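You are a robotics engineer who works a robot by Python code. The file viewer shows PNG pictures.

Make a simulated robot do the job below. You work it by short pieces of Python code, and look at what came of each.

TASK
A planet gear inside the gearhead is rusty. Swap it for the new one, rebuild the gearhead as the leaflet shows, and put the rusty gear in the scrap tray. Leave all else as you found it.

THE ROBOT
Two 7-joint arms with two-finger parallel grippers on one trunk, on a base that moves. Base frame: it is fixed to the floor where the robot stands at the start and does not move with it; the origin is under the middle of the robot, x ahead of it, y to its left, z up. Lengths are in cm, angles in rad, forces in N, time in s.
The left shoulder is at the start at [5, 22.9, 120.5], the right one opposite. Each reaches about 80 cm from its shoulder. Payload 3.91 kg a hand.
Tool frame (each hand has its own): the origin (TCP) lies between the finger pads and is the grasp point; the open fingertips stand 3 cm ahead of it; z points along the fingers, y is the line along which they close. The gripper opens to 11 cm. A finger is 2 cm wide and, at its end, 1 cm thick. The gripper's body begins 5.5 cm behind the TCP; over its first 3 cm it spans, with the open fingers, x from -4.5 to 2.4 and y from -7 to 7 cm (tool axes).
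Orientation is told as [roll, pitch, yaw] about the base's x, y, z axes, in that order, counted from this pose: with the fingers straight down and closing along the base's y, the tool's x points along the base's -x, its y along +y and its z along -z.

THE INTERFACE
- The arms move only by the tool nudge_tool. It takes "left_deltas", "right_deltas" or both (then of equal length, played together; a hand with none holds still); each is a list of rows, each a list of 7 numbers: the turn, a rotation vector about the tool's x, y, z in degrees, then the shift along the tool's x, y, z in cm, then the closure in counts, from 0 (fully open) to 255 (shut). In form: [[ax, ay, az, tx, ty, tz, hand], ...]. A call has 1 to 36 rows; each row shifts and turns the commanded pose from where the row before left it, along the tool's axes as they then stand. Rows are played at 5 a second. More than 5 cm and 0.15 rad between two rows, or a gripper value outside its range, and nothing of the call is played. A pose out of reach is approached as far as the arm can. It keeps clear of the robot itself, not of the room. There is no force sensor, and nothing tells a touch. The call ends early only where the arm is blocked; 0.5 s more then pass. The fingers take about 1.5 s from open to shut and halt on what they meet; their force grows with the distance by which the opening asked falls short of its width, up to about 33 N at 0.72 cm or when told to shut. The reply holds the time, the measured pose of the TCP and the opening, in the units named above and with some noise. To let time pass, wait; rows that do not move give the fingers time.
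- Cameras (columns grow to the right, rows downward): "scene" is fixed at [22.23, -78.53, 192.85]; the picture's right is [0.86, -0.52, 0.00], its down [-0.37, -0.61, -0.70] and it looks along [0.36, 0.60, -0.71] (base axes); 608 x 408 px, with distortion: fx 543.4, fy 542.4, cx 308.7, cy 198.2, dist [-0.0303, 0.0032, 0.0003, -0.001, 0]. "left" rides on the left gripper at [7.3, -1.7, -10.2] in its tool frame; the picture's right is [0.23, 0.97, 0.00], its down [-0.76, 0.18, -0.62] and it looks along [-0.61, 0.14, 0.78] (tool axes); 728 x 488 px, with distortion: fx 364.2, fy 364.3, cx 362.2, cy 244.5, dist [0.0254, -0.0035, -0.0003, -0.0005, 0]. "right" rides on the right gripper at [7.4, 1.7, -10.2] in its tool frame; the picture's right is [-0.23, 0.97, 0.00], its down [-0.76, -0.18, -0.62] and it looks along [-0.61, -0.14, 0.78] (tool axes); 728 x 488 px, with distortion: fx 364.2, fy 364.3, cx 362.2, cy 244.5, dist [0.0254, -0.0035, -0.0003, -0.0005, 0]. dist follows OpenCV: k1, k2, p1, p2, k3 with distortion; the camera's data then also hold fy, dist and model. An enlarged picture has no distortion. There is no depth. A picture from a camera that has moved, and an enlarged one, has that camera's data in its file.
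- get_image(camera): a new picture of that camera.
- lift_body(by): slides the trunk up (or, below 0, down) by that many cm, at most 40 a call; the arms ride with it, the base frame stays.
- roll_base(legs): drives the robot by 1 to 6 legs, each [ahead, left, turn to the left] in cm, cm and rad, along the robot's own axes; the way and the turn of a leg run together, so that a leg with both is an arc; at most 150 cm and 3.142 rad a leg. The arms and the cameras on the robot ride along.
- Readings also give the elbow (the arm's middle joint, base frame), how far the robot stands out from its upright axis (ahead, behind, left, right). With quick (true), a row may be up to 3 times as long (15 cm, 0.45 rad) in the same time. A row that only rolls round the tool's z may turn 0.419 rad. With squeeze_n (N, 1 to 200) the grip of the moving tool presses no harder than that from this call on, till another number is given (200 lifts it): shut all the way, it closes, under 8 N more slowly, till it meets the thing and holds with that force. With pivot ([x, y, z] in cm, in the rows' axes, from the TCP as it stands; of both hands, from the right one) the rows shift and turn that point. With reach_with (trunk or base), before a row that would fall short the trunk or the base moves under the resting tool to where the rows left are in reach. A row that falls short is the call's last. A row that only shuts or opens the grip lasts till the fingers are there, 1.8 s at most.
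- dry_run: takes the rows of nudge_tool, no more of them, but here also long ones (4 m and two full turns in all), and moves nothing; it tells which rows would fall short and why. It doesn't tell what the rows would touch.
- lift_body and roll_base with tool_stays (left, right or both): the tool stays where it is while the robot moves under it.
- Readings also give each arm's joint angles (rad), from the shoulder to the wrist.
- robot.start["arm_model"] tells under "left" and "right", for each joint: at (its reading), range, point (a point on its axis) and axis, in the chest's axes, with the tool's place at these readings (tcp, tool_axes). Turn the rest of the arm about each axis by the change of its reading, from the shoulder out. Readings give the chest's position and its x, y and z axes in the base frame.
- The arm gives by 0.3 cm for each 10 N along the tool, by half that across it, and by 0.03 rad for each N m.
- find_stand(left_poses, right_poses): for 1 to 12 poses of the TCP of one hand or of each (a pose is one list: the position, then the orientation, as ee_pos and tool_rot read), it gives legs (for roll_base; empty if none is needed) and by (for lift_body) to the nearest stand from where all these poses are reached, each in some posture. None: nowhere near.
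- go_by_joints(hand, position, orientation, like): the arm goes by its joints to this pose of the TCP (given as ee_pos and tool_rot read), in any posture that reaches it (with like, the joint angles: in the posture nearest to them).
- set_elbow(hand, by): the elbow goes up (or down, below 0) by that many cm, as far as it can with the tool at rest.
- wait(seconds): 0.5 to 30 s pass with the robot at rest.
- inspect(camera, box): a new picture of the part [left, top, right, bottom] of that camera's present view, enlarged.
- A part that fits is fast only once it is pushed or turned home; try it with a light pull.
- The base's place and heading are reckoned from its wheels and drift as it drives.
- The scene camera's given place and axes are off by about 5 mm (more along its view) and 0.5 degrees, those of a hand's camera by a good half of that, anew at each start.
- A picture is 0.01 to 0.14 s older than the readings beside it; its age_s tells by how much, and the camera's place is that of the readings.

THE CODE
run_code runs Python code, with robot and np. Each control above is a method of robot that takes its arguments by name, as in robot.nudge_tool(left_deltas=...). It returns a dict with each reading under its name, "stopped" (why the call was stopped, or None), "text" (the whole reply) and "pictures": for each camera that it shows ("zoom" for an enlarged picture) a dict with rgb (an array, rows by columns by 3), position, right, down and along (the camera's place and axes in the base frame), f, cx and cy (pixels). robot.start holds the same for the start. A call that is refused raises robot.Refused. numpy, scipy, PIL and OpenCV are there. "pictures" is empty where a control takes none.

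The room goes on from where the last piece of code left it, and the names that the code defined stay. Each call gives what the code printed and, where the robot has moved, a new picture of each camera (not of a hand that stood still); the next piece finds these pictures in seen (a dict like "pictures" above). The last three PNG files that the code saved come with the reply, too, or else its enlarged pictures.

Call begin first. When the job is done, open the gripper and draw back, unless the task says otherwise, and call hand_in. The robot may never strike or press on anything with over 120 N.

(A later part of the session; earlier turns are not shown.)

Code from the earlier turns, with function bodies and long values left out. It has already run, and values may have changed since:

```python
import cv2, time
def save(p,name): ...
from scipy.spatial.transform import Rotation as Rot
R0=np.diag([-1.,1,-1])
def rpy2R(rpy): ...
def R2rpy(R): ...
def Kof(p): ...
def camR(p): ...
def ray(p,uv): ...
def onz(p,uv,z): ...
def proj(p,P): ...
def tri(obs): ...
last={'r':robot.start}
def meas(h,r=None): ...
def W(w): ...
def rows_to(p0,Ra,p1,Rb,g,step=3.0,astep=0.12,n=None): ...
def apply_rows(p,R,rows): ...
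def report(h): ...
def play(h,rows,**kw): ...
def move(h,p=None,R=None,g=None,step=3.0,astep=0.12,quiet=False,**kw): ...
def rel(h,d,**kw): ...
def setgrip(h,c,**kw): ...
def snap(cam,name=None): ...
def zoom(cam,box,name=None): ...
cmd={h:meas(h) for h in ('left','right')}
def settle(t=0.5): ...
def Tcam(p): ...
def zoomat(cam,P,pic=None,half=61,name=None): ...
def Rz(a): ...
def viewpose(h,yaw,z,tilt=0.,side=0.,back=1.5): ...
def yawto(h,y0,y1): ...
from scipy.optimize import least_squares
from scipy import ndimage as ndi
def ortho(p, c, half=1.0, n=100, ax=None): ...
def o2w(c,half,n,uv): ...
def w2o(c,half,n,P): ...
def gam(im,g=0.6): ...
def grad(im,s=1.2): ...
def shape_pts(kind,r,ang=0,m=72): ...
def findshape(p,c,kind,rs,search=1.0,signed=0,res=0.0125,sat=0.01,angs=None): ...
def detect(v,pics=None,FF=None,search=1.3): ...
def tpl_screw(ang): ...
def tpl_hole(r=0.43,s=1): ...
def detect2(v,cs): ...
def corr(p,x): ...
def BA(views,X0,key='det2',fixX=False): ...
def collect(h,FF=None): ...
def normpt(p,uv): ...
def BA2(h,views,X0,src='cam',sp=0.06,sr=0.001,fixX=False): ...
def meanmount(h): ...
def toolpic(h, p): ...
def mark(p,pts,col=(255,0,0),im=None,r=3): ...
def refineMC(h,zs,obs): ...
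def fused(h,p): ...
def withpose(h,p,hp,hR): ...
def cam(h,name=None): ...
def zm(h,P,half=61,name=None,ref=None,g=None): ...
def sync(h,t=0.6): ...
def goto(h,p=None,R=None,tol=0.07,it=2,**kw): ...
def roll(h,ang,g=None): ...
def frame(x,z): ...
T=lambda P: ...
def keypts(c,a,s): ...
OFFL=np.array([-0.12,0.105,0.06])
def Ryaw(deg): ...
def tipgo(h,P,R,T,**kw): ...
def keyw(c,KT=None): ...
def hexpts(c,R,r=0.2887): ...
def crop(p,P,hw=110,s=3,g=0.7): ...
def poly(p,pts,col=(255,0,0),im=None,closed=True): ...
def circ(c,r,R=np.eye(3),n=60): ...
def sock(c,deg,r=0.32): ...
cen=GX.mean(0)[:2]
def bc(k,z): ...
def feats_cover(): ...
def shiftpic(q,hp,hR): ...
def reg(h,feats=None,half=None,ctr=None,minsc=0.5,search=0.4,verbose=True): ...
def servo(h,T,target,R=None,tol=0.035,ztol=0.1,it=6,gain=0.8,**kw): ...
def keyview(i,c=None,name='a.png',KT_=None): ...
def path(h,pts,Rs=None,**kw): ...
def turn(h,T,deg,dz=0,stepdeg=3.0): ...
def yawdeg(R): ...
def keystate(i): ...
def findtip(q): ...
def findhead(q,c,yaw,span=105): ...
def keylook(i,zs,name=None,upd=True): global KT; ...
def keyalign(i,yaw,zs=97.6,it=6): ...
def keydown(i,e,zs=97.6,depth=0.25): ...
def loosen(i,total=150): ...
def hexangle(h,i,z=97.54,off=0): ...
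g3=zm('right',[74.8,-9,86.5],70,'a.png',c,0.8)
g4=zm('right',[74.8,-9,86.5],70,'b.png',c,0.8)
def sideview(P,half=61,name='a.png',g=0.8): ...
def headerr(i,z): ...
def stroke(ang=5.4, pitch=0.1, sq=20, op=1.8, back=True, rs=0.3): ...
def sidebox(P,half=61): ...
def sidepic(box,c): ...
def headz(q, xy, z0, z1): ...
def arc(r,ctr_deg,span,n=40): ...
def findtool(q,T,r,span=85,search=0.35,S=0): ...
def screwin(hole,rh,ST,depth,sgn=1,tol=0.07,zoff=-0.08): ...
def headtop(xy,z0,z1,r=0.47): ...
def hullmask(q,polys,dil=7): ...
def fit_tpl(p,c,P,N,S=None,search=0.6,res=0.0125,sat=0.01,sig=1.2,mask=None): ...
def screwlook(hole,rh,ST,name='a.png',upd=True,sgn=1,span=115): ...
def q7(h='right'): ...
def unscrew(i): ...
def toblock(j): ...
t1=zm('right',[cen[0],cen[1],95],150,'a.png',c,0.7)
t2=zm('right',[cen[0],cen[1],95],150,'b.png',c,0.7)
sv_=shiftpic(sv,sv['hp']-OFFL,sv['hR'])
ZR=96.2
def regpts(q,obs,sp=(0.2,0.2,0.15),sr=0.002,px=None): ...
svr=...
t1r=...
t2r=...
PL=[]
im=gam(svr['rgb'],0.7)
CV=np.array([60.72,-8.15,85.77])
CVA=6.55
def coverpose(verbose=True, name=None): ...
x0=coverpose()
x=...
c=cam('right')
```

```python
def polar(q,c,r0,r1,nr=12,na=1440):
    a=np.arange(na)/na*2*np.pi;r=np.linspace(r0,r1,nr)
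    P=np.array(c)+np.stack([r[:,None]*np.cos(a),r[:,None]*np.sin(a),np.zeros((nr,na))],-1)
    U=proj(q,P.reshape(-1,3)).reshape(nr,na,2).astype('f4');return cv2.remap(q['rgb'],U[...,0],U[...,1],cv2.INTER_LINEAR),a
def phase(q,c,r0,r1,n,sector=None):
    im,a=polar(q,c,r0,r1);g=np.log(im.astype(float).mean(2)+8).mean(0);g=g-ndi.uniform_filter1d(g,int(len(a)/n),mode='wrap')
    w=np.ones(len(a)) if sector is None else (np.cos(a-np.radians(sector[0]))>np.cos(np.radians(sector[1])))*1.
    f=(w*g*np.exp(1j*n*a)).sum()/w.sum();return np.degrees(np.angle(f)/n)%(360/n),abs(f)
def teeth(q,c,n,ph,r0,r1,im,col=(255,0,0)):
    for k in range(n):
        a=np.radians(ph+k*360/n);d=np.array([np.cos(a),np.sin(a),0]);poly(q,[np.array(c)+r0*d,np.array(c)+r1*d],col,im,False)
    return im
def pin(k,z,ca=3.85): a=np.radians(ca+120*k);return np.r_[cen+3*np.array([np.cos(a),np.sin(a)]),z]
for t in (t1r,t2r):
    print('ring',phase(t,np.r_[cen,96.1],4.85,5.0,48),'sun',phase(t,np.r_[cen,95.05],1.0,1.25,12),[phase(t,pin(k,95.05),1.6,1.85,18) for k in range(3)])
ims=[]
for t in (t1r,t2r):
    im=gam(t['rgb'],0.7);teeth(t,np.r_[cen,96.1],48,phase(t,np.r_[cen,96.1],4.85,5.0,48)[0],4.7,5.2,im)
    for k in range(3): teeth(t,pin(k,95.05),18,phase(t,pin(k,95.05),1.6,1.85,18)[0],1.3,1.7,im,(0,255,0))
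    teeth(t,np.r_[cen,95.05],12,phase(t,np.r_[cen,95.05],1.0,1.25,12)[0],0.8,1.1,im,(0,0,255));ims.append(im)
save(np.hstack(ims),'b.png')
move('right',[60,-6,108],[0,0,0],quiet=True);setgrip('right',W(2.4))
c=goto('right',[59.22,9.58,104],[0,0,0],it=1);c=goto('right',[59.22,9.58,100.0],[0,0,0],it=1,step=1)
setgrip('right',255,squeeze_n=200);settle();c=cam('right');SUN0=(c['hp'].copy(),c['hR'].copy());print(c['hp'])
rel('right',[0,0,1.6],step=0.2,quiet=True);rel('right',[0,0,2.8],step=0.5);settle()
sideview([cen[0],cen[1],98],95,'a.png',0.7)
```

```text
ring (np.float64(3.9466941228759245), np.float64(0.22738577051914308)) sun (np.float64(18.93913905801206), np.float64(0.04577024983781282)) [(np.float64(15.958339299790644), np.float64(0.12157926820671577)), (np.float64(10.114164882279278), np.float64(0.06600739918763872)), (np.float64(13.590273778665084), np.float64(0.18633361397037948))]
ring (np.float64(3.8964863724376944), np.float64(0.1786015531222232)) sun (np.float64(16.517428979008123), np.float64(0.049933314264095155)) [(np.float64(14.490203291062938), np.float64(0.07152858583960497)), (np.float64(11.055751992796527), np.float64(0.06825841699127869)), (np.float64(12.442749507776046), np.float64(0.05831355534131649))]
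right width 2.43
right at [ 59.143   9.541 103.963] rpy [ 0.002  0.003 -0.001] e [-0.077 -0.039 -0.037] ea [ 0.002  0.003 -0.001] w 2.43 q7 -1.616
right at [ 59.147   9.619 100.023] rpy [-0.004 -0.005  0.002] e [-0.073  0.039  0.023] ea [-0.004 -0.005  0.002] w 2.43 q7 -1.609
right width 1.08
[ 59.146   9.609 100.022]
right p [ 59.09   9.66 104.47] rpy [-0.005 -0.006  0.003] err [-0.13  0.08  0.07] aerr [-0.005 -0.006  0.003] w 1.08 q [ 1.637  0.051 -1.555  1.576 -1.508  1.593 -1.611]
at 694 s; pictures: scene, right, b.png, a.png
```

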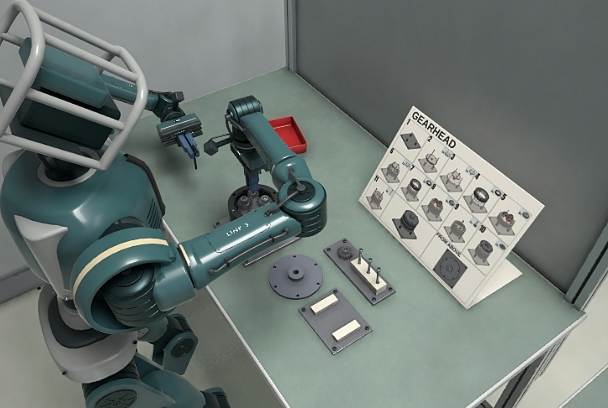

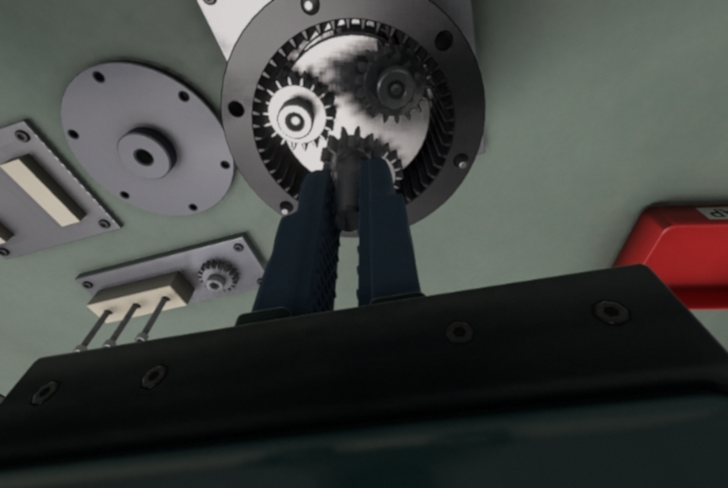

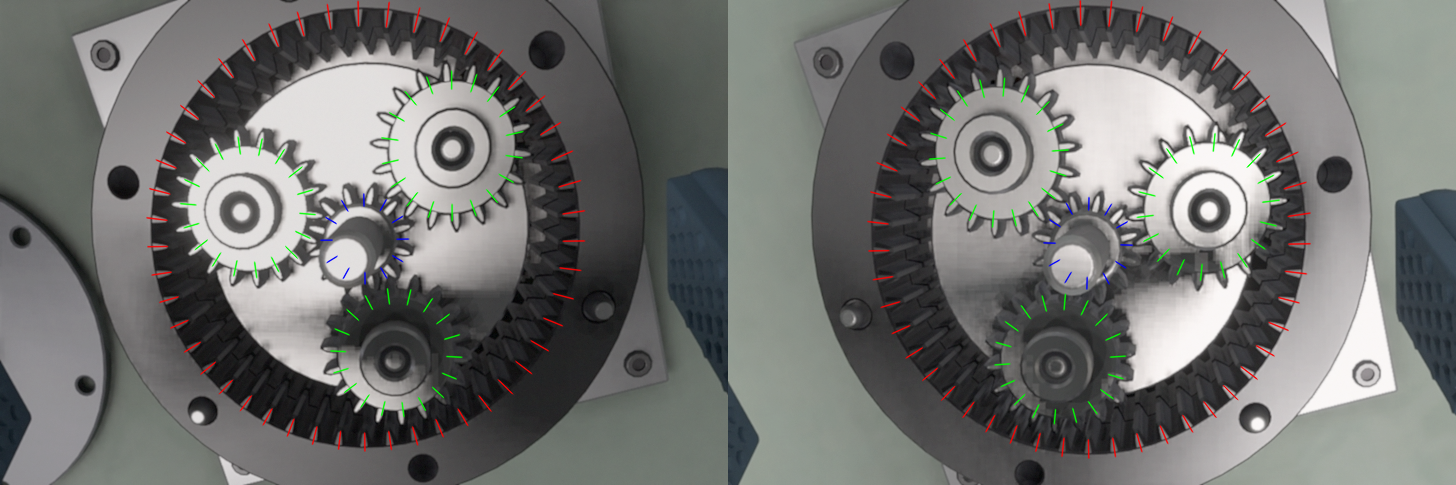

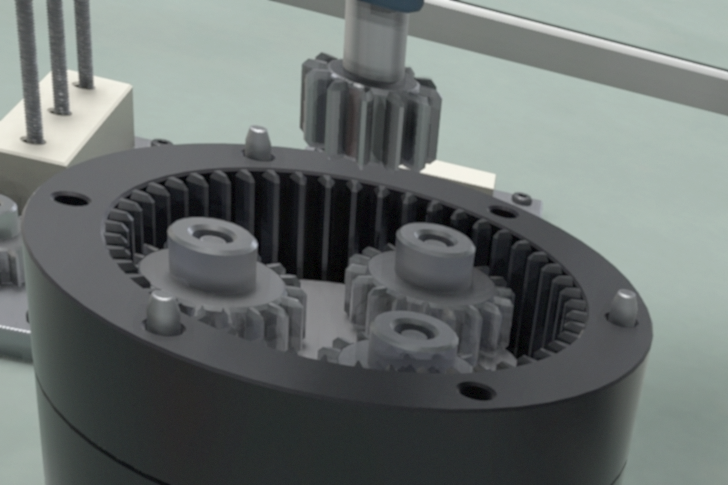

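```python
def glide(h,p,R=None,v=1.4,va=0.07):
    p0,Ra=cmd[h];p=np.array(p,float);R=Ra if R is None else (rpy2R(R) if np.shape(R)==(3,) else R)
    rv=Rot.from_matrix(Ra.T@R).as_rotvec();n=int(np.ceil(max(np.linalg.norm(p-p0)/v,np.linalg.norm(rv)/va)*1.3))+2
    t=np.arange(1,n+1)/n;s=0.4*t+0.6*(0.5-0.5*np.cos(np.pi*t))
    w0=last['r'][h+'_gripper_width']
    ok=path(h,[p0+(p-p0)*k for k in s],[Ra@Rot.from_rotvec(rv*k).as_matrix() for k in s])
    w=last['r'][h+'_gripper_width']
    if abs(w-w0)>0.25: raise Exception('grip changed %s -> %s'%(w0,w))
    if not ok: raise Exception('stopped')
    return ok
def sidereg(q):
    q=shiftpic(q,q['hp']-OFFL+np.array([0.073,-0.121,-0.033]),q['hR']);return q
s=sidereg(sideview([cen[0],cen[1],98],70,None));c=cam('right');im=gam(s['rgb'],0.7)
for dz,col in ((-4.7,(0,255,0)),(-6.2,(255,0,0))): poly(s,circ(c['hp']+[0,0,dz],1.4),col,im)
save(im,'a.png');print(c['hp'])
glide('right',[57,2,105]);c=cam('right');zm('right',[cen[0],cen[1],94],130,'b.png',c,0.7)
```

```text
[ 59.087   9.629 104.452]
at 697 s; pictures: scene, right, a.png, b.png
```

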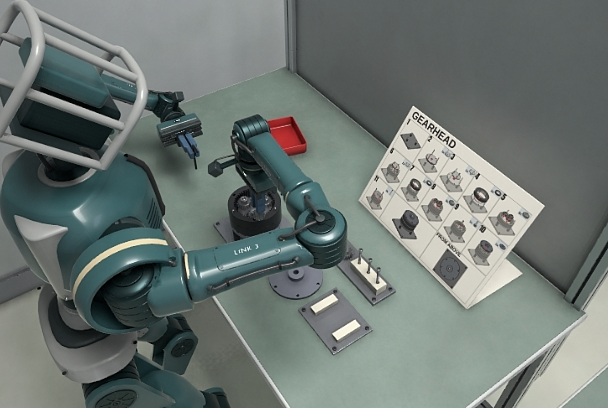

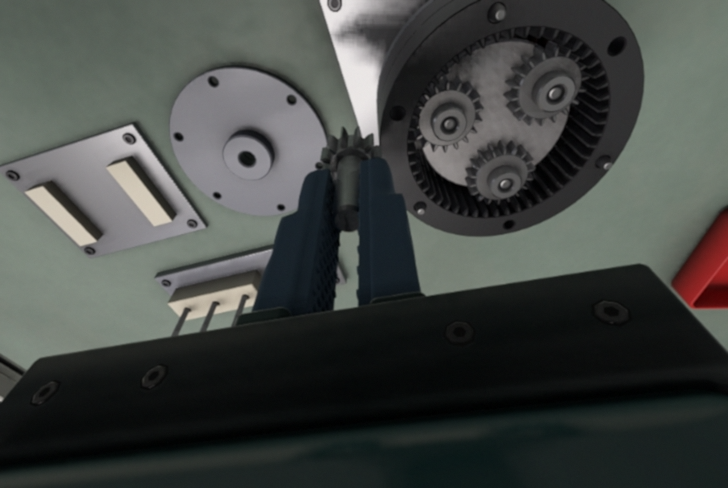

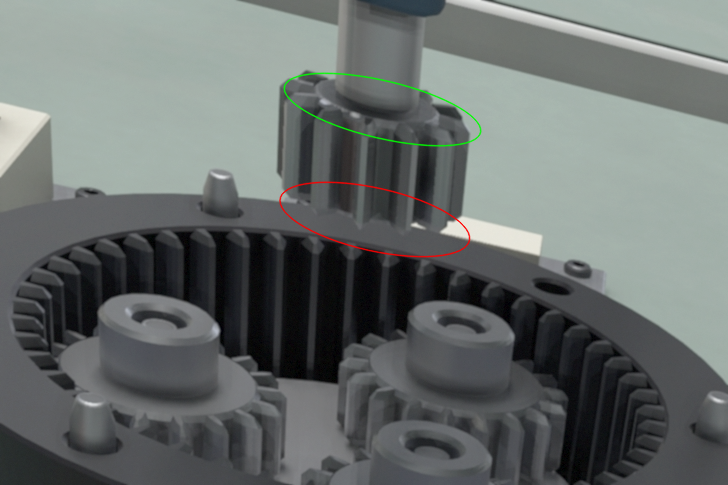

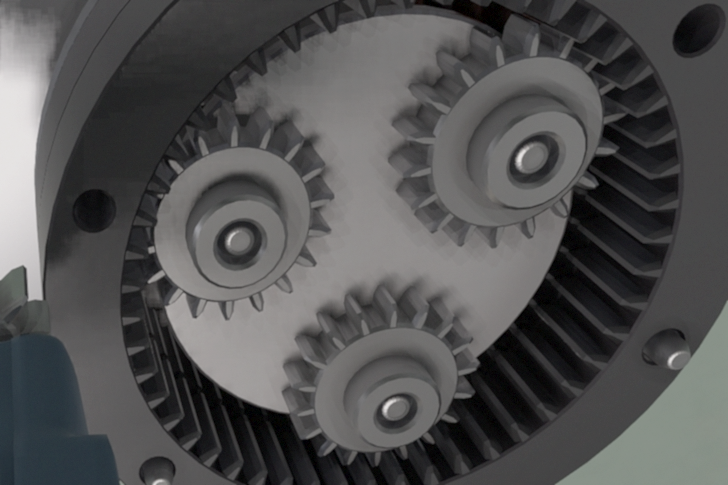

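```python
ZB=84.93
def lower_to(z,h='right',over=0.08):
    settle();c=cam(h);rel(h,[0,0,z+0.6-c['hp'][2]],step=0.8,quiet=True);settle();c=cam(h)
    rel(h,[0,0,z-over-c['hp'][2]],step=0.15,quiet=True);settle();c=cam(h);print('  placed at',c['hp'],'yaw',round(yawdeg(c['hR']),1),'w',last['r'][h+'_gripper_width']);return c
glide('right',[53,-5,101]);glide('right',[50,-12,95]);glide('right',[49.5,-26,93.5])
c=lower_to(ZB+6.1);PARK={'sun':(c['hp'].copy(),c['hR'].copy())}
setgrip('right',W(2.8));rel('right',[0,0,5],step=1,quiet=True);snap('right','a.png')
move('right',[52,-10,106],[0,0,0],quiet=True)
def planetgrip_pose(k,zt,yaw,off=0.35,ca=3.85):
    R=Ryaw(yaw);P=pin(k,zt+3.0,ca);rad=np.r_[(P[:2]-cen)/3,0];return P-off*rad,R
YAWK={0:3.85,1:123.85-180,2:243.85-360}
p,R=planetgrip_pose(0,95.2,YAWK[0]);setgrip('right',W(2.7))
move('right',p+[0,0,6],R,quiet=True);c=goto('right',p+[0,0,1.6],R)
q=zm('right',pin(0,96),90,None,c);s=sideview(pin(0,96),80,None)
save(np.hstack([poly(q,circ(pin(0,96.0),0.95),im=gam(q['rgb'])),gam(s['rgb'])]),'b.png')
```

```text
placed at [ 49.562 -26.057  91.085] yaw 0.1 w 1.08
right width 2.78
right width 2.78
right at [61.808  9.782 99.89 ] rpy [-0.002  0.002  0.067] e [-0.061 -0.018  0.09 ] ea [-0.002  0.002 -0.001] w 2.78 q7 -1.77
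at 719 s; pictures: scene, right, a.png, b.png
```

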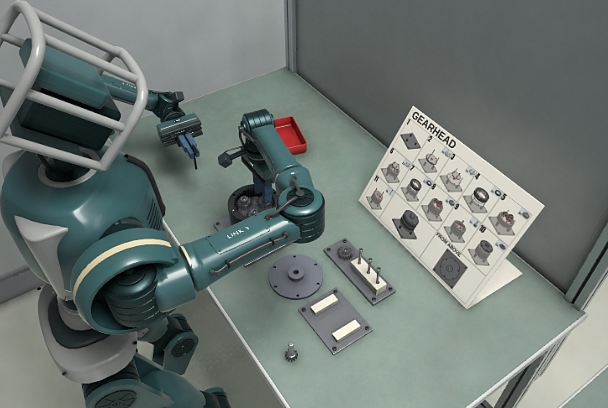

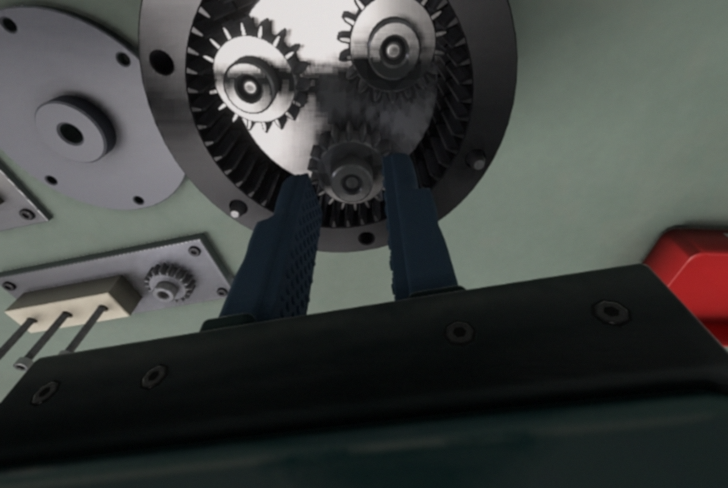

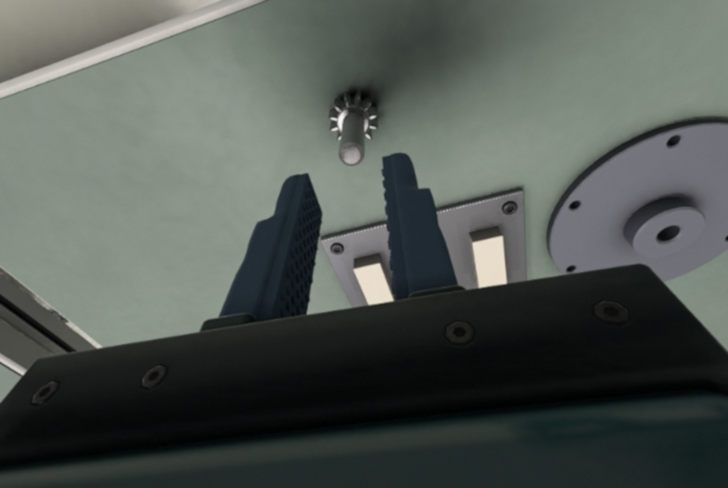

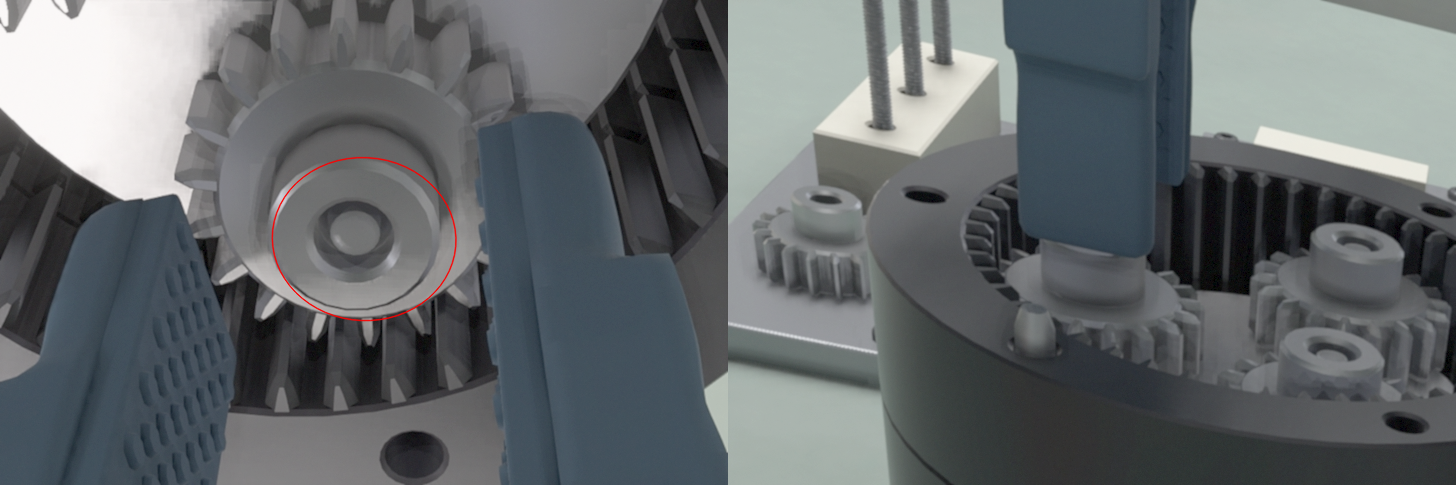

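```python
def tpl_hub():
    P1,N1=shape_pts('c',0.46);P2,N2=shape_pts('c',0.80);return np.vstack([P1,P2]),np.vstack([N1,N2]),None
def findhub(P,c=None,search=0.35,name=None):
    c=c or cam('right');q=zm('right',P,75,None,c);X,s=fit_tpl(q,P,*tpl_hub(),search=search,res=0.01,sig=1.5)
    if name:
        im=gam(q['rgb'],0.7);poly(q,circ(X,0.46),im=im);poly(q,circ(X,0.8),im=im);save(im,name)
    return X,s,c,q
def pickplanet(P,yaw,xoff,op=2.7,lift=3.6,hover=1.6,name='a.png',depth=0.85):
    # P: centre of the hub's top; xoff: hub's x in the tool frame
    R=Ryaw(yaw);T=np.array([xoff,0,3.0-depth])
    if abs(last['r']['right_gripper_width']-op)>0.15: setgrip('right',W(op))
    tipgo('right',np.array(P)+[0,0,hover],R,T,it=1,step=1.5)
    for k in range(3):
        X,s,c,q=findhub(P,name=name);e=c['hp']+c['hR']@T-X;print('  hub',X-P,round(s,2),'err',e)
        if s<0.4: raise Exception('hub not found')
        if k==0: rel('right',[-e[0],-e[1],-(e[2]-min(hover,1.0))],step=0.4,quiet=True);settle();continue
        if np.hypot(*e[:2])<0.1: break
        rel('right',[-0.8*e[0],-0.8*e[1],0],quiet=True);settle()
    rel('right',[-0.5*e[0],-0.5*e[1],-e[2]],step=0.3,quiet=True);settle()
    setgrip('right',255);settle();c=cam('right');print('  gripped at',c['hp'],'hub top in tool z',c['hp'][2]-P[2])
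    w=last['r']['right_gripper_width']
    if not 1.55<w<1.95: raise Exception('bad grip')
    rel('right',[0,0,1.6],step=0.2,quiet=True);rel('right',[0,0,lift-1.6],step=0.5,quiet=True);settle()
    if abs(last['r']['right_gripper_width']-w)>0.15: raise Exception('lost')
    return c['hp'][2]-P[2]
hz=pickplanet(pin(0,96.05),3.85,-0.35)
s=sidereg(sideview([61,cen[1],97],75,None));c=cam('right');im=gam(s['rgb'],0.7)
t=c['hp']+c['hR']@[-0.35,0,hz]
for dz,col in ((-1.0,(0,255,0)),(-2.2,(255,0,0))): poly(s,circ(t+[0,0,dz],2.0),col,im)
save(im,'b.png')
```

```text
right at [61.952  9.895 99.778] rpy [ 0.    -0.006  0.066] e [ 0.083  0.095 -0.022] ea [ 0.001 -0.006 -0.002] w 2.78 q7 -1.77
  hub [0.008 0.018 0.   ] 0.51 err [0.088 0.078 1.58 ]
  hub [-0.015 -0.007  0.   ] 0.48 err [ 0.094 -0.046  0.98 ]
  hub [-0.117 -0.021  0.   ] 0.53 err [-0.009  0.036  0.892]
right width 1.71
  gripped at [61.872  9.83  98.327] hub top in tool z 2.2765105615139163
at 729 s; pictures: scene, right, a.png, b.png
```

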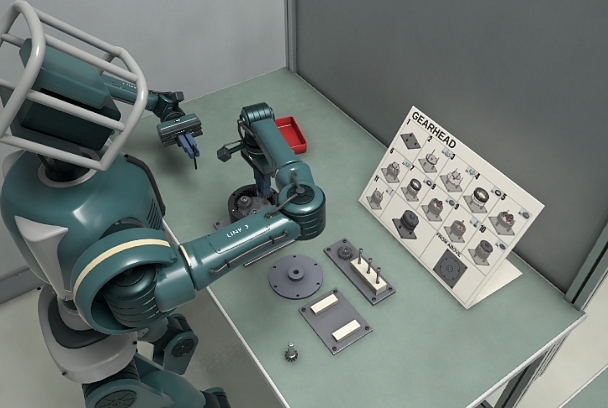

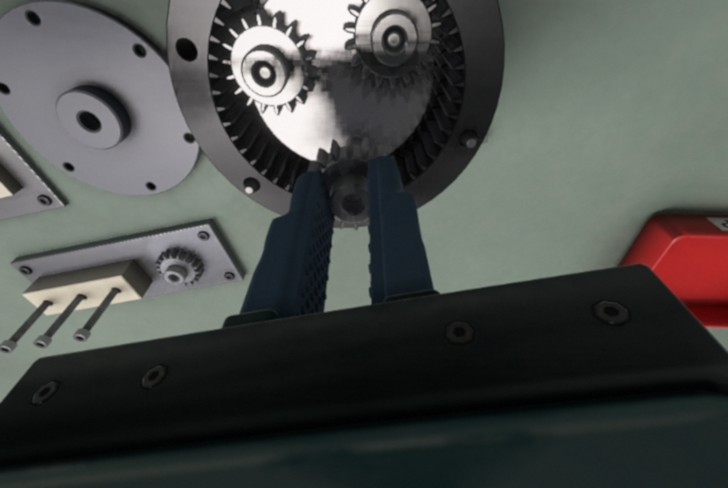

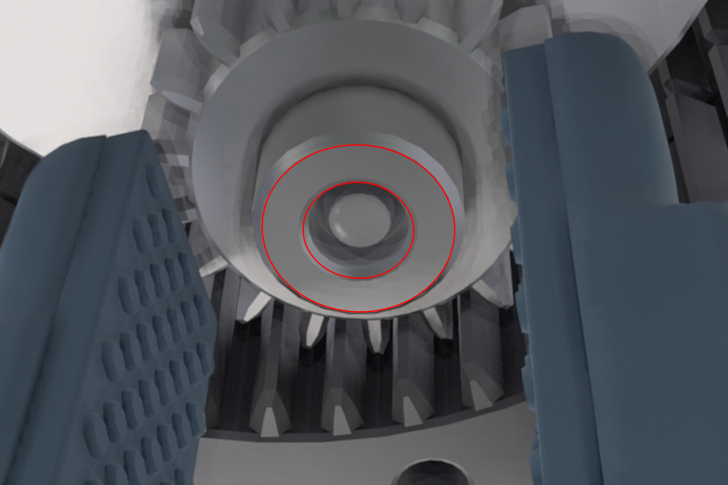

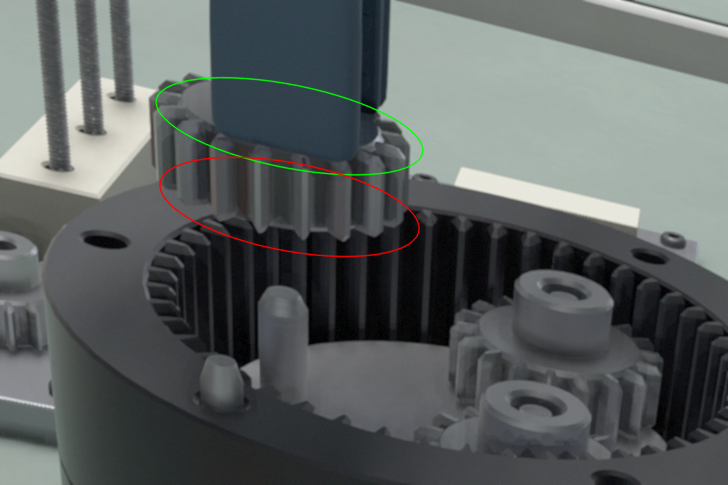

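```python
def parkplanet(name,xy,hz,xoff):
    p=cmd['right'][0];glide('right',[p[0],p[1],max(p[2],102.8)])
    glide('right',[54,-2,102.8],Ryaw(0));glide('right',[xy[0],xy[1],92.5])
    c=lower_to(ZB+2.2+hz);PARK[name]=c['hp']+c['hR']@[xoff,0,hz]
    setgrip('right',W(2.8));rel('right',[0,0,3],step=1,quiet=True)
    X,s,c,q=findhub(PARK[name]);print('  parked',name,X,s);PARK[name]=X
    rel('right',[0,0,10],quiet=True)
parkplanet('p0',(49.3,-19),hz,-0.35)
move('right',pin(1,106),Ryaw(YAWK[1]),quiet=True)
hz=pickplanet(pin(1,96.05),YAWK[1],0.35);parkplanet('p1',(49.3,-12.5),hz,0.35)
move('right',pin(2,106),Ryaw(63.85),quiet=True)
hz=pickplanet(pin(2,96.05),63.85,0.35,name='b.png');parkplanet('p2',(49.3,-6),hz,0.35)
move('right',[57,8,106],[0,0,0],quiet=True);c=goto('right',[cen[0]+0.5,cen[1],104],[0,0.25,0],it=0)
t3=zm('right',[cen[0],cen[1],94],150,'c.png',c,0.7)
```

```text
placed at [ 49.595 -18.916  89.283] yaw 0.1 w 1.71
right width 2.82
  parked p0 [ 50.002 -18.914  87.009] 0.5726951956748962
right at [57.703 11.845 99.939] rpy [ 0.001 -0.002 -0.978] e [-0.046  0.022  0.139] ea [-0.001 -0.002  0.002] w 2.82 q7 -0.592
  hub [-0.08 -0.13  0.  ] 0.66 err [0.039 0.149 1.739]
  hub [ 0.026 -0.134  0.   ] 0.73 err [-0.014  0.015  0.951]
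right width 1.6
  gripped at [57.746 11.882 98.256] hub top in tool z 2.2056542183326684
  placed at [ 49.316 -12.563  89.191] yaw 0.0 w 1.59
right width 2.81
  parked p1 [ 49.022 -12.487  86.984] 0.6121344566345215
right at [58.11   7.359 99.888] rpy [-0.003  0.003  1.113] e [0.053 0.116 0.088] ea [-0.004 -0.001 -0.002] w 2.81 q7 -2.691
  hub [0.073 0.03  0.   ] 0.39 err [-0.018  0.077  1.689]
Traceback (most recent call last):
  File "code67", line 13, in <module>
    hz=pickplanet(pin(2,96.05),63.85,0.35,name='b.png');parkplanet('p2',(49.3,-6),hz,0.35)
  File "code66", line 16, in pickplanet
    if s<0.4: raise Exception('hub not found')
              ^^^^^^^^^^^^^^^^^^^^^^^^^^^^^^^^
Exception: hub not found
at 781 s; pictures: scene, right, a.png, b.png
```

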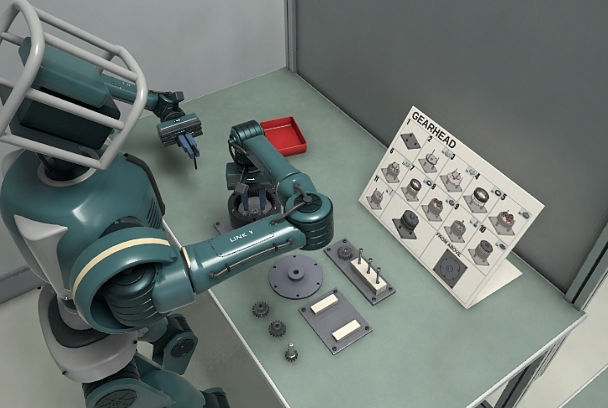

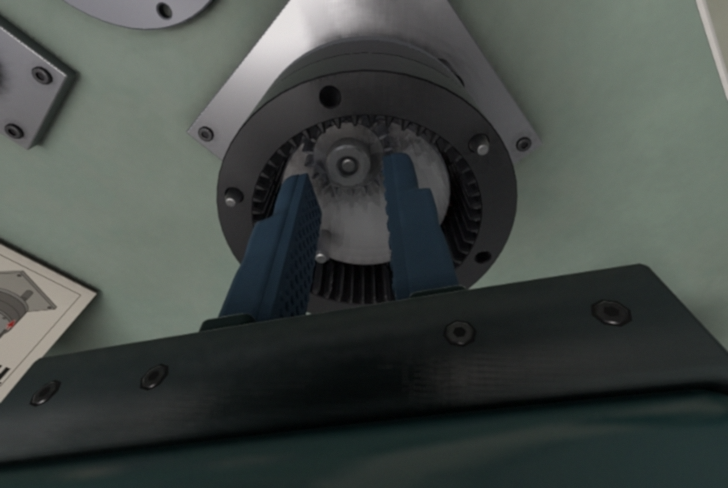

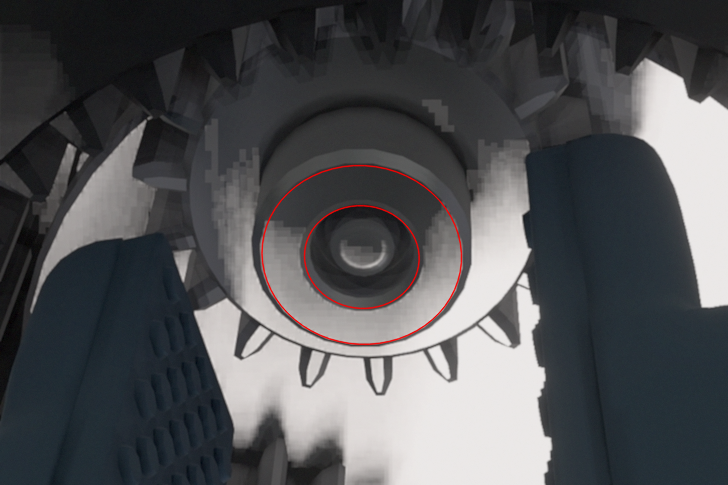

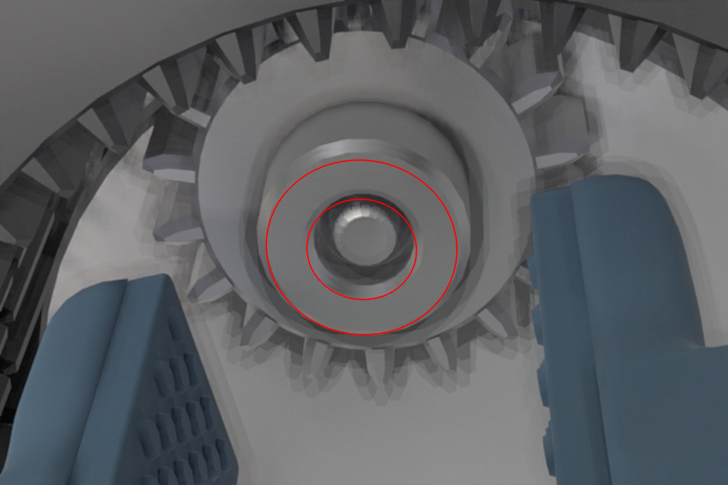

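```python
def findhub(P,c=None,search=0.35,name=None):
    c=c or cam('right');q=zm('right',P,75,None,c);X,s=fit_tpl(q,P,*tpl_hub(),search=search,res=0.01,sig=1.5,sat=0.005)
    if name:
        im=gam(q['rgb'],0.7);poly(q,circ(X,0.46),im=im);poly(q,circ(X,0.8),im=im);save(im,name)
    return X,s,c,q
hz=pickplanet(pin(2,96.05),63.85,0.35,name='b.png');parkplanet('p2',(49.3,-6),hz,0.35)
move('right',[57,8,106],[0,0,0],quiet=True);setgrip('right',0);c=goto('right',[cen[0]+0.5,cen[1],104],[0,0.25,0],it=0)
t3=zm('right',[cen[0],cen[1],94],150,'c.png',c,0.7);sv=sideview([cen[0],cen[1],96],95,'a.png',0.7)
```

```text
right at [58.059  7.275 99.676] rpy [-0.003  0.002  1.114] e [ 0.001  0.032 -0.124] ea [-0.003 -0.001 -0.001] w 2.81 q7 -2.69
  hub [-0.003 -0.017  0.   ] 0.56 err [0.007 0.042 1.476]
  hub [0.016 0.05  0.   ] 0.57 err [0.006 0.025 0.953]
right width 1.7
  gripped at [58.098  7.169 98.266] hub top in tool z 2.2157235953936407
  placed at [49.479 -6.101 89.146] yaw 0.4 w 1.67
right width 2.81
  parked p2 [49.179 -6.031 86.93 ] 0.6882473230361938
right width 10.97
right at [ 59.808   9.633 103.861] rpy [0.006 0.252 0.008] e [ 0.083  0.01  -0.139] ea [0.005 0.002 0.007] w 10.97 q7 -1.799
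at 810 s; pictures: scene, right, b.png, c.png, a.png
```

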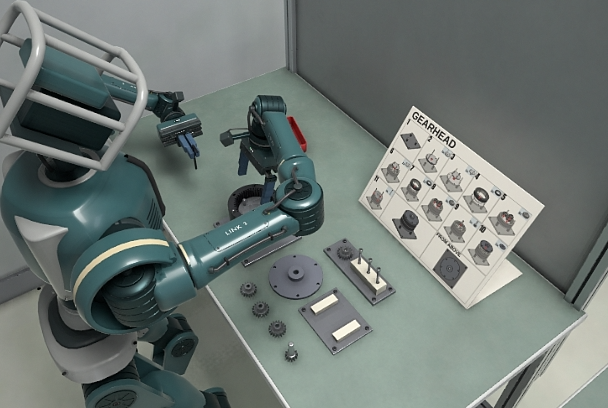

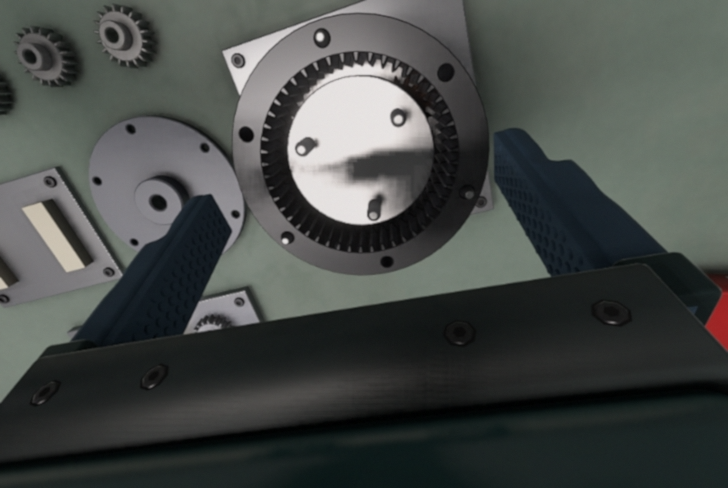

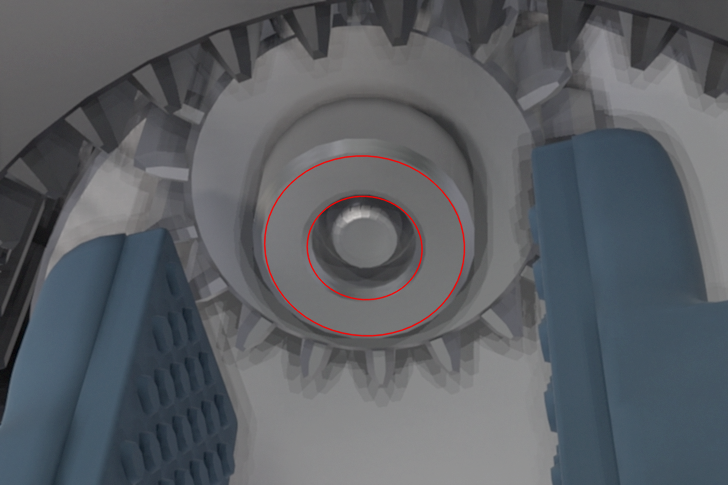

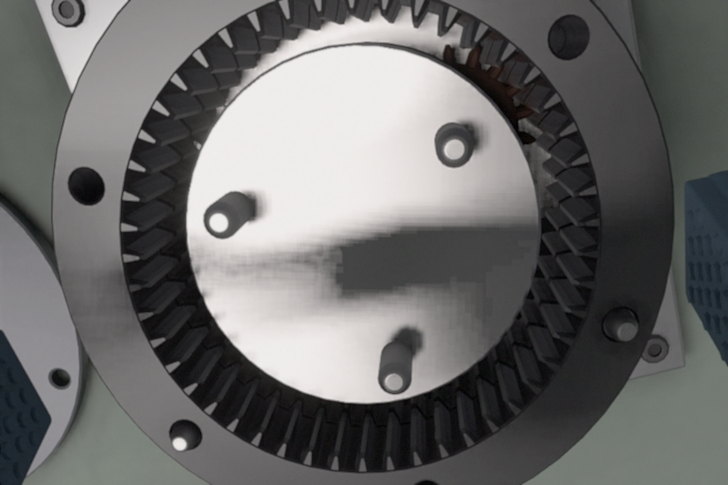

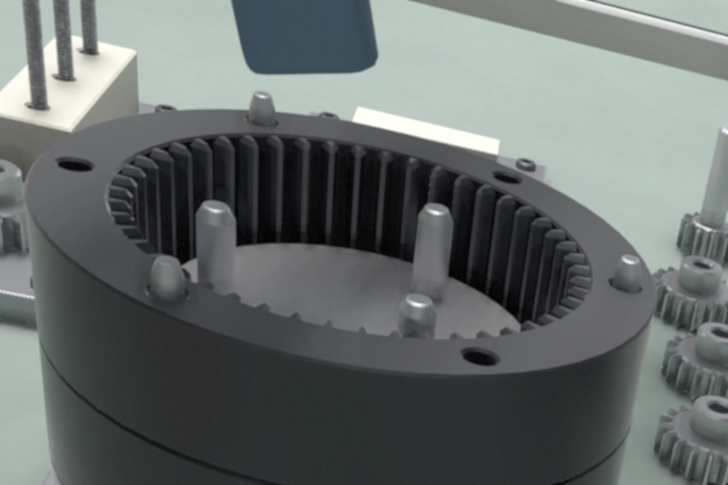

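```python
svr=regpts(shiftpic(sv,sv['hp']-OFFL,sv['hR']),[(bc(0,ZR),(75,163)),(bc(2,ZR),(481,356)),(bc(-2,ZR),(507,177)),(bc(3,ZR),(626,284)),(bc(1,ZR),(168,292))])
t3r=regpts(t3,[(bc(2,ZR),(569,37)),(bc(-2,ZR),(86,186)),(bc(1,ZR),(620,325)),(bc(-1,ZR),(185,436))])
for n,a,b in [('0',(393,382),(215,206)),('1',(454,149),(417,300)),('2',(218,222),(436,209))]:
    X,e=tri([(t3r,a),(svr,b)]);d=X[:2]-cen;print(n,X,e,np.hypot(*d),np.degrees(np.arctan2(d[1],d[0])))
for z in (93.7,93.85,94.0):
    X=np.array([onz(t3r,uv,z) for uv in [(186,222),(360,43),(541,225),(365,404)]]);o=least_squares(lambda x:np.linalg.norm(X[:,:2]-x[:2],axis=1)-x[2],[59,9.6,4]);print(z,o.x,onz(svr,(290,244),z)[:2]-o.x[:2],np.linalg.norm(onz(svr,(290,244),z)[:2]-o.x[:2]))
im=gam(t3r['rgb'],0.6);poly(t3r,circ(np.r_[cen,96.0],4.62),im=im);poly(t3r,circ(np.r_[cen,93.85],4.0),(0,255,0),im=im);save(im,'a.png')
```

```text
regpts [-0.054 -0.085 -0.114] [ 0.001 -0.001 -0.001] rms 0.38
  regpts [ 0.096 -0.021 -0.064] [0. 0. 0.] rms 0.42
0 [62.223  9.776 95.928] [0.024, 0.024] 3.001551365376772 2.9385197479155987
1 [57.579 11.986 95.929] [0.028, 0.028] 2.880660549012963 124.86861805204336
2 [57.985  6.855 95.927] [0.019, 0.019] 3.0328448766883396 -114.14925142558354
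93.7 [59.294  9.553  4.193] [ 2.308 -4.205] 4.796509886669085
93.85 [59.268  9.568  4.163] [ 2.256 -3.856] 4.467178885032829
94.0 [59.243  9.582  4.134] [ 2.205 -3.506] 4.14176972066762
at 810 s; pictures: a.png
```

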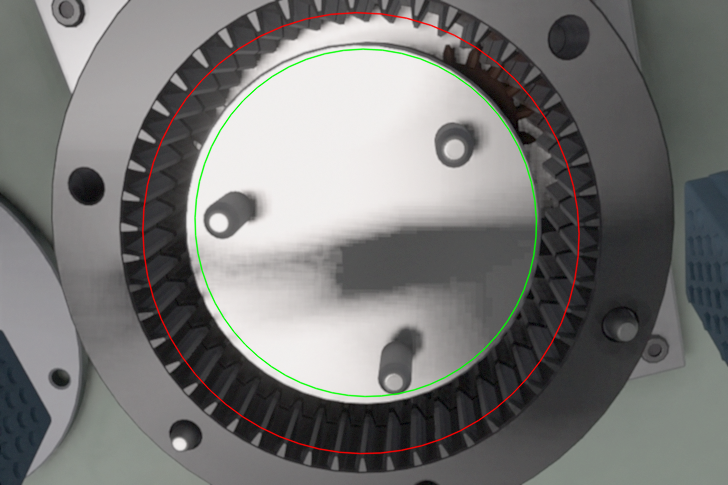

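```python
def findpin(P,c=None,search=0.4,r=0.235,q=None):
    c=c or cam('right');q=q or zm('right',P,75,None,c);X,s=fit_tpl(q,P,*tpl_hole(r,0),search=search,res=0.008,sig=1.5,sat=0.01);return X,s,c,q
setgrip('right',W(1.7))
P0=np.array([62.22,9.78,95.93]);Rc=Ryaw(3.85);Tp=np.array([-0.15,0,1.27])
tipgo('right',P0+[0,0,4],Rc,Tp,it=1);c=tipgo('right',P0+[0,0,2.2],Rc,Tp,it=1,step=1)
X,s,c,q=findpin(P0);e=c['hp']+c['hR']@Tp-X;print(X-P0,s,e)
rel('right',[-e[0],-e[1],-(e[2]-0.6)],step=0.4,quiet=True);settle()
X,s,c,q=findpin(P0);e=c['hp']+c['hR']@Tp-X;print(X-P0,s,e)
save(poly(q,circ(X,0.235),im=gam(q['rgb'])),'a.png')
```

```text
right width 1.7
right at [ 62.151   9.66  101.238] rpy [-0.006 -0.     0.065] e [ 0.081 -0.109  0.038] ea [-0.006 -0.001 -0.002] w 1.7 q7 -1.782
right at [62.119  9.721 99.349] rpy [ 0.002 -0.005  0.066] e [ 0.048 -0.049 -0.051] ea [ 0.003 -0.005 -0.001] w 1.7 q7 -1.773
[ 0.342 -0.385  0.   ] 0.5365166664123535 [-0.287  0.339  2.15 ]
[ 0.037 -0.017  0.   ] 0.48910003900527954 [ 0.122 -0.431  0.594]
at 819 s; pictures: scene, right, a.png
```

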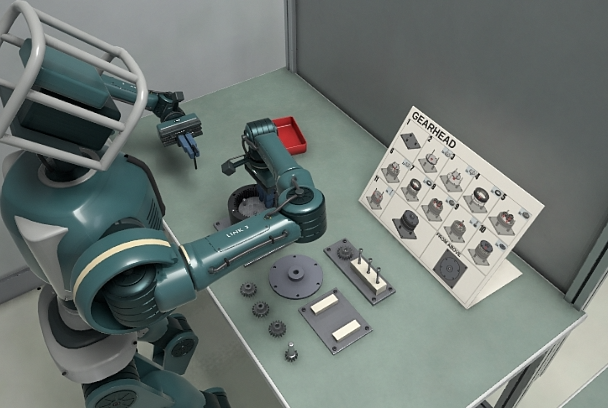

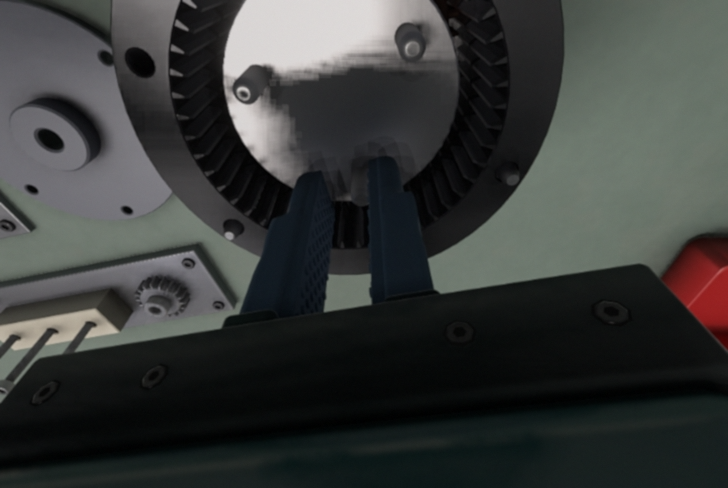

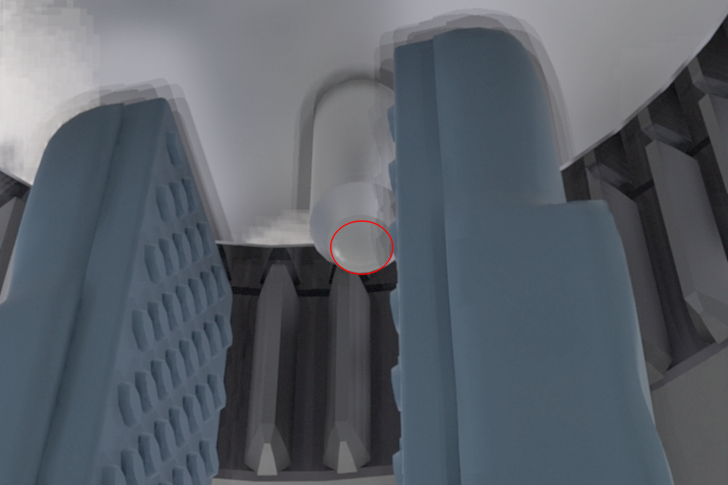

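```python
rel('right',[-e[0],-e[1],0],step=0.2,quiet=True);settle()
X,s,c,q=findpin(P0,search=0.15);e=c['hp']+c['hR']@Tp-X;print(X-P0,s,e)
rel('right',[-0.5*e[0],-0.5*e[1],-e[2]],step=0.2,quiet=True);settle()
setgrip('right',255);settle();c=cam('right');CAR0=(c['hp'].copy(),c['hR'].copy());print(c['hp'],R2rpy(c['hR']))
qa=zoom('right',[170,0,530,241]);sa=sideview([cen[0],cen[1],96],95,None)
rel('right',[0,0,0.5],step=0.1,quiet=True);settle();print(cam('right')['hp'])
qb=zoom('right',[170,0,530,241]);sb=sideview([cen[0],cen[1],96],95,None)
save(np.vstack([np.hstack([gam(qa['rgb'])[:480],gam(qb['rgb'])[:480]]),np.hstack([gam(sa['rgb']),gam(sb['rgb'])])]),'a.png')
```

```text
[0.011 0.039 0.   ] 0.4598976671695709 [ 0.044 -0.054  0.547]
right width 0.75
[62.192  9.738 97.287] [ 0.002 -0.005  0.067]
[62.08   9.653 97.654]
at 825 s; pictures: scene, right, a.png
```

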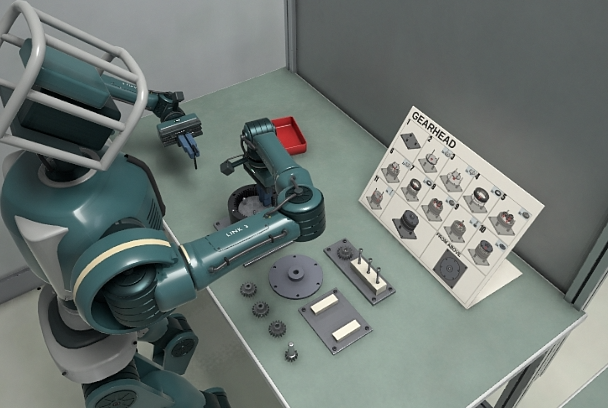

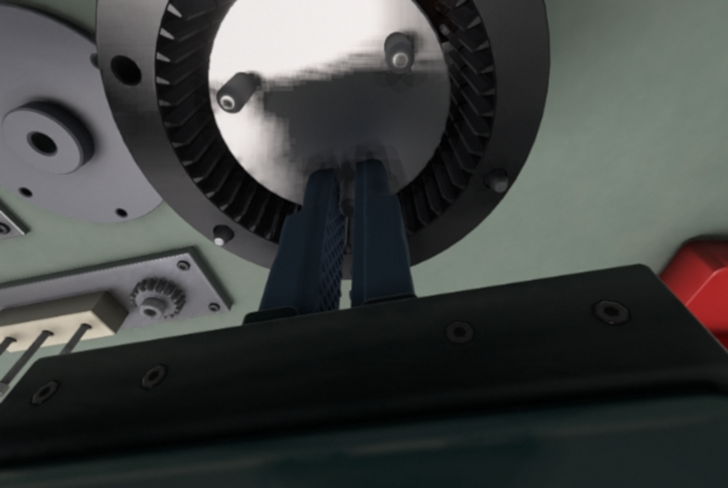

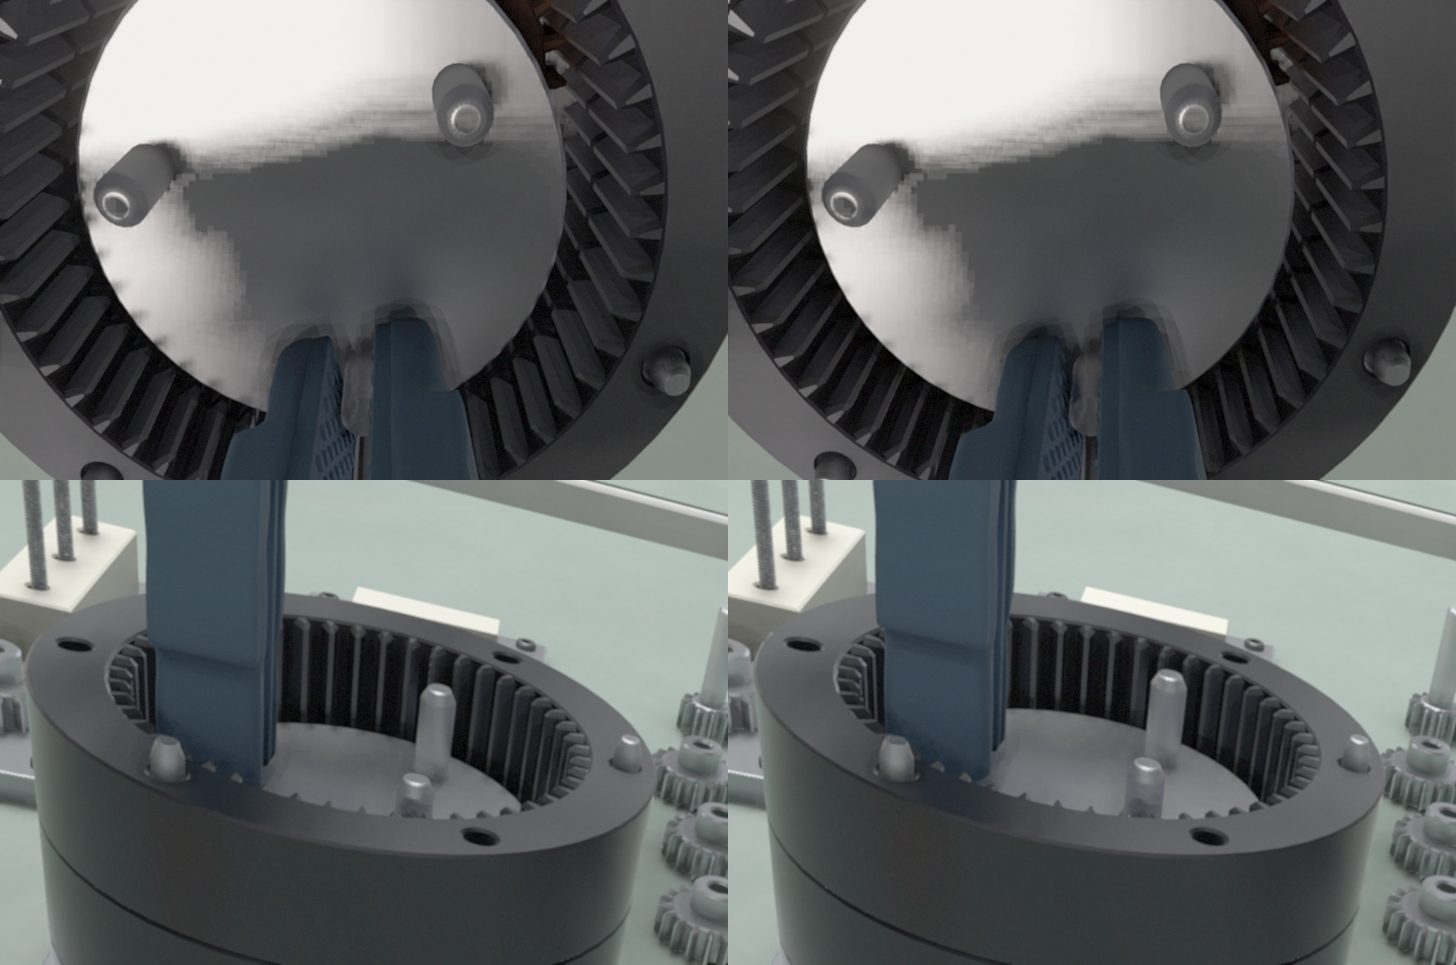

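```python
rel('right',[0.05,0.05,1.5],step=0.15,quiet=True);rel('right',[0,0,5.5],step=0.35);settle()
c=cam('right');qb=zoom('right',[170,0,530,241])
s=sideview([cen[0],cen[1],99.5],95,None);sr=sidereg(s);im=gam(s['rgb'],0.7)
t=c['hp']+c['hR']@[2.85,0,3.3]
for dz,r,col in ((0,4.2,(0,255,0)),(-2.9,1.4,(255,0,0))): poly(sr,circ(t+[0,0,dz],r),col,im)
save(np.hstack([gam(qb['rgb'])[:480],im[:480]]),'a.png')
```

```text
right p [ 62.26   9.82 104.81] rpy [ 0.003 -0.007  0.065] err [-0.003 -0.12   0.006] aerr [ 0.003 -0.007 -0.002] w 0.75 q [ 1.707  0.031 -1.63   1.452 -1.436  1.529 -1.787]
at 831 s; pictures: scene, right, a.png
```

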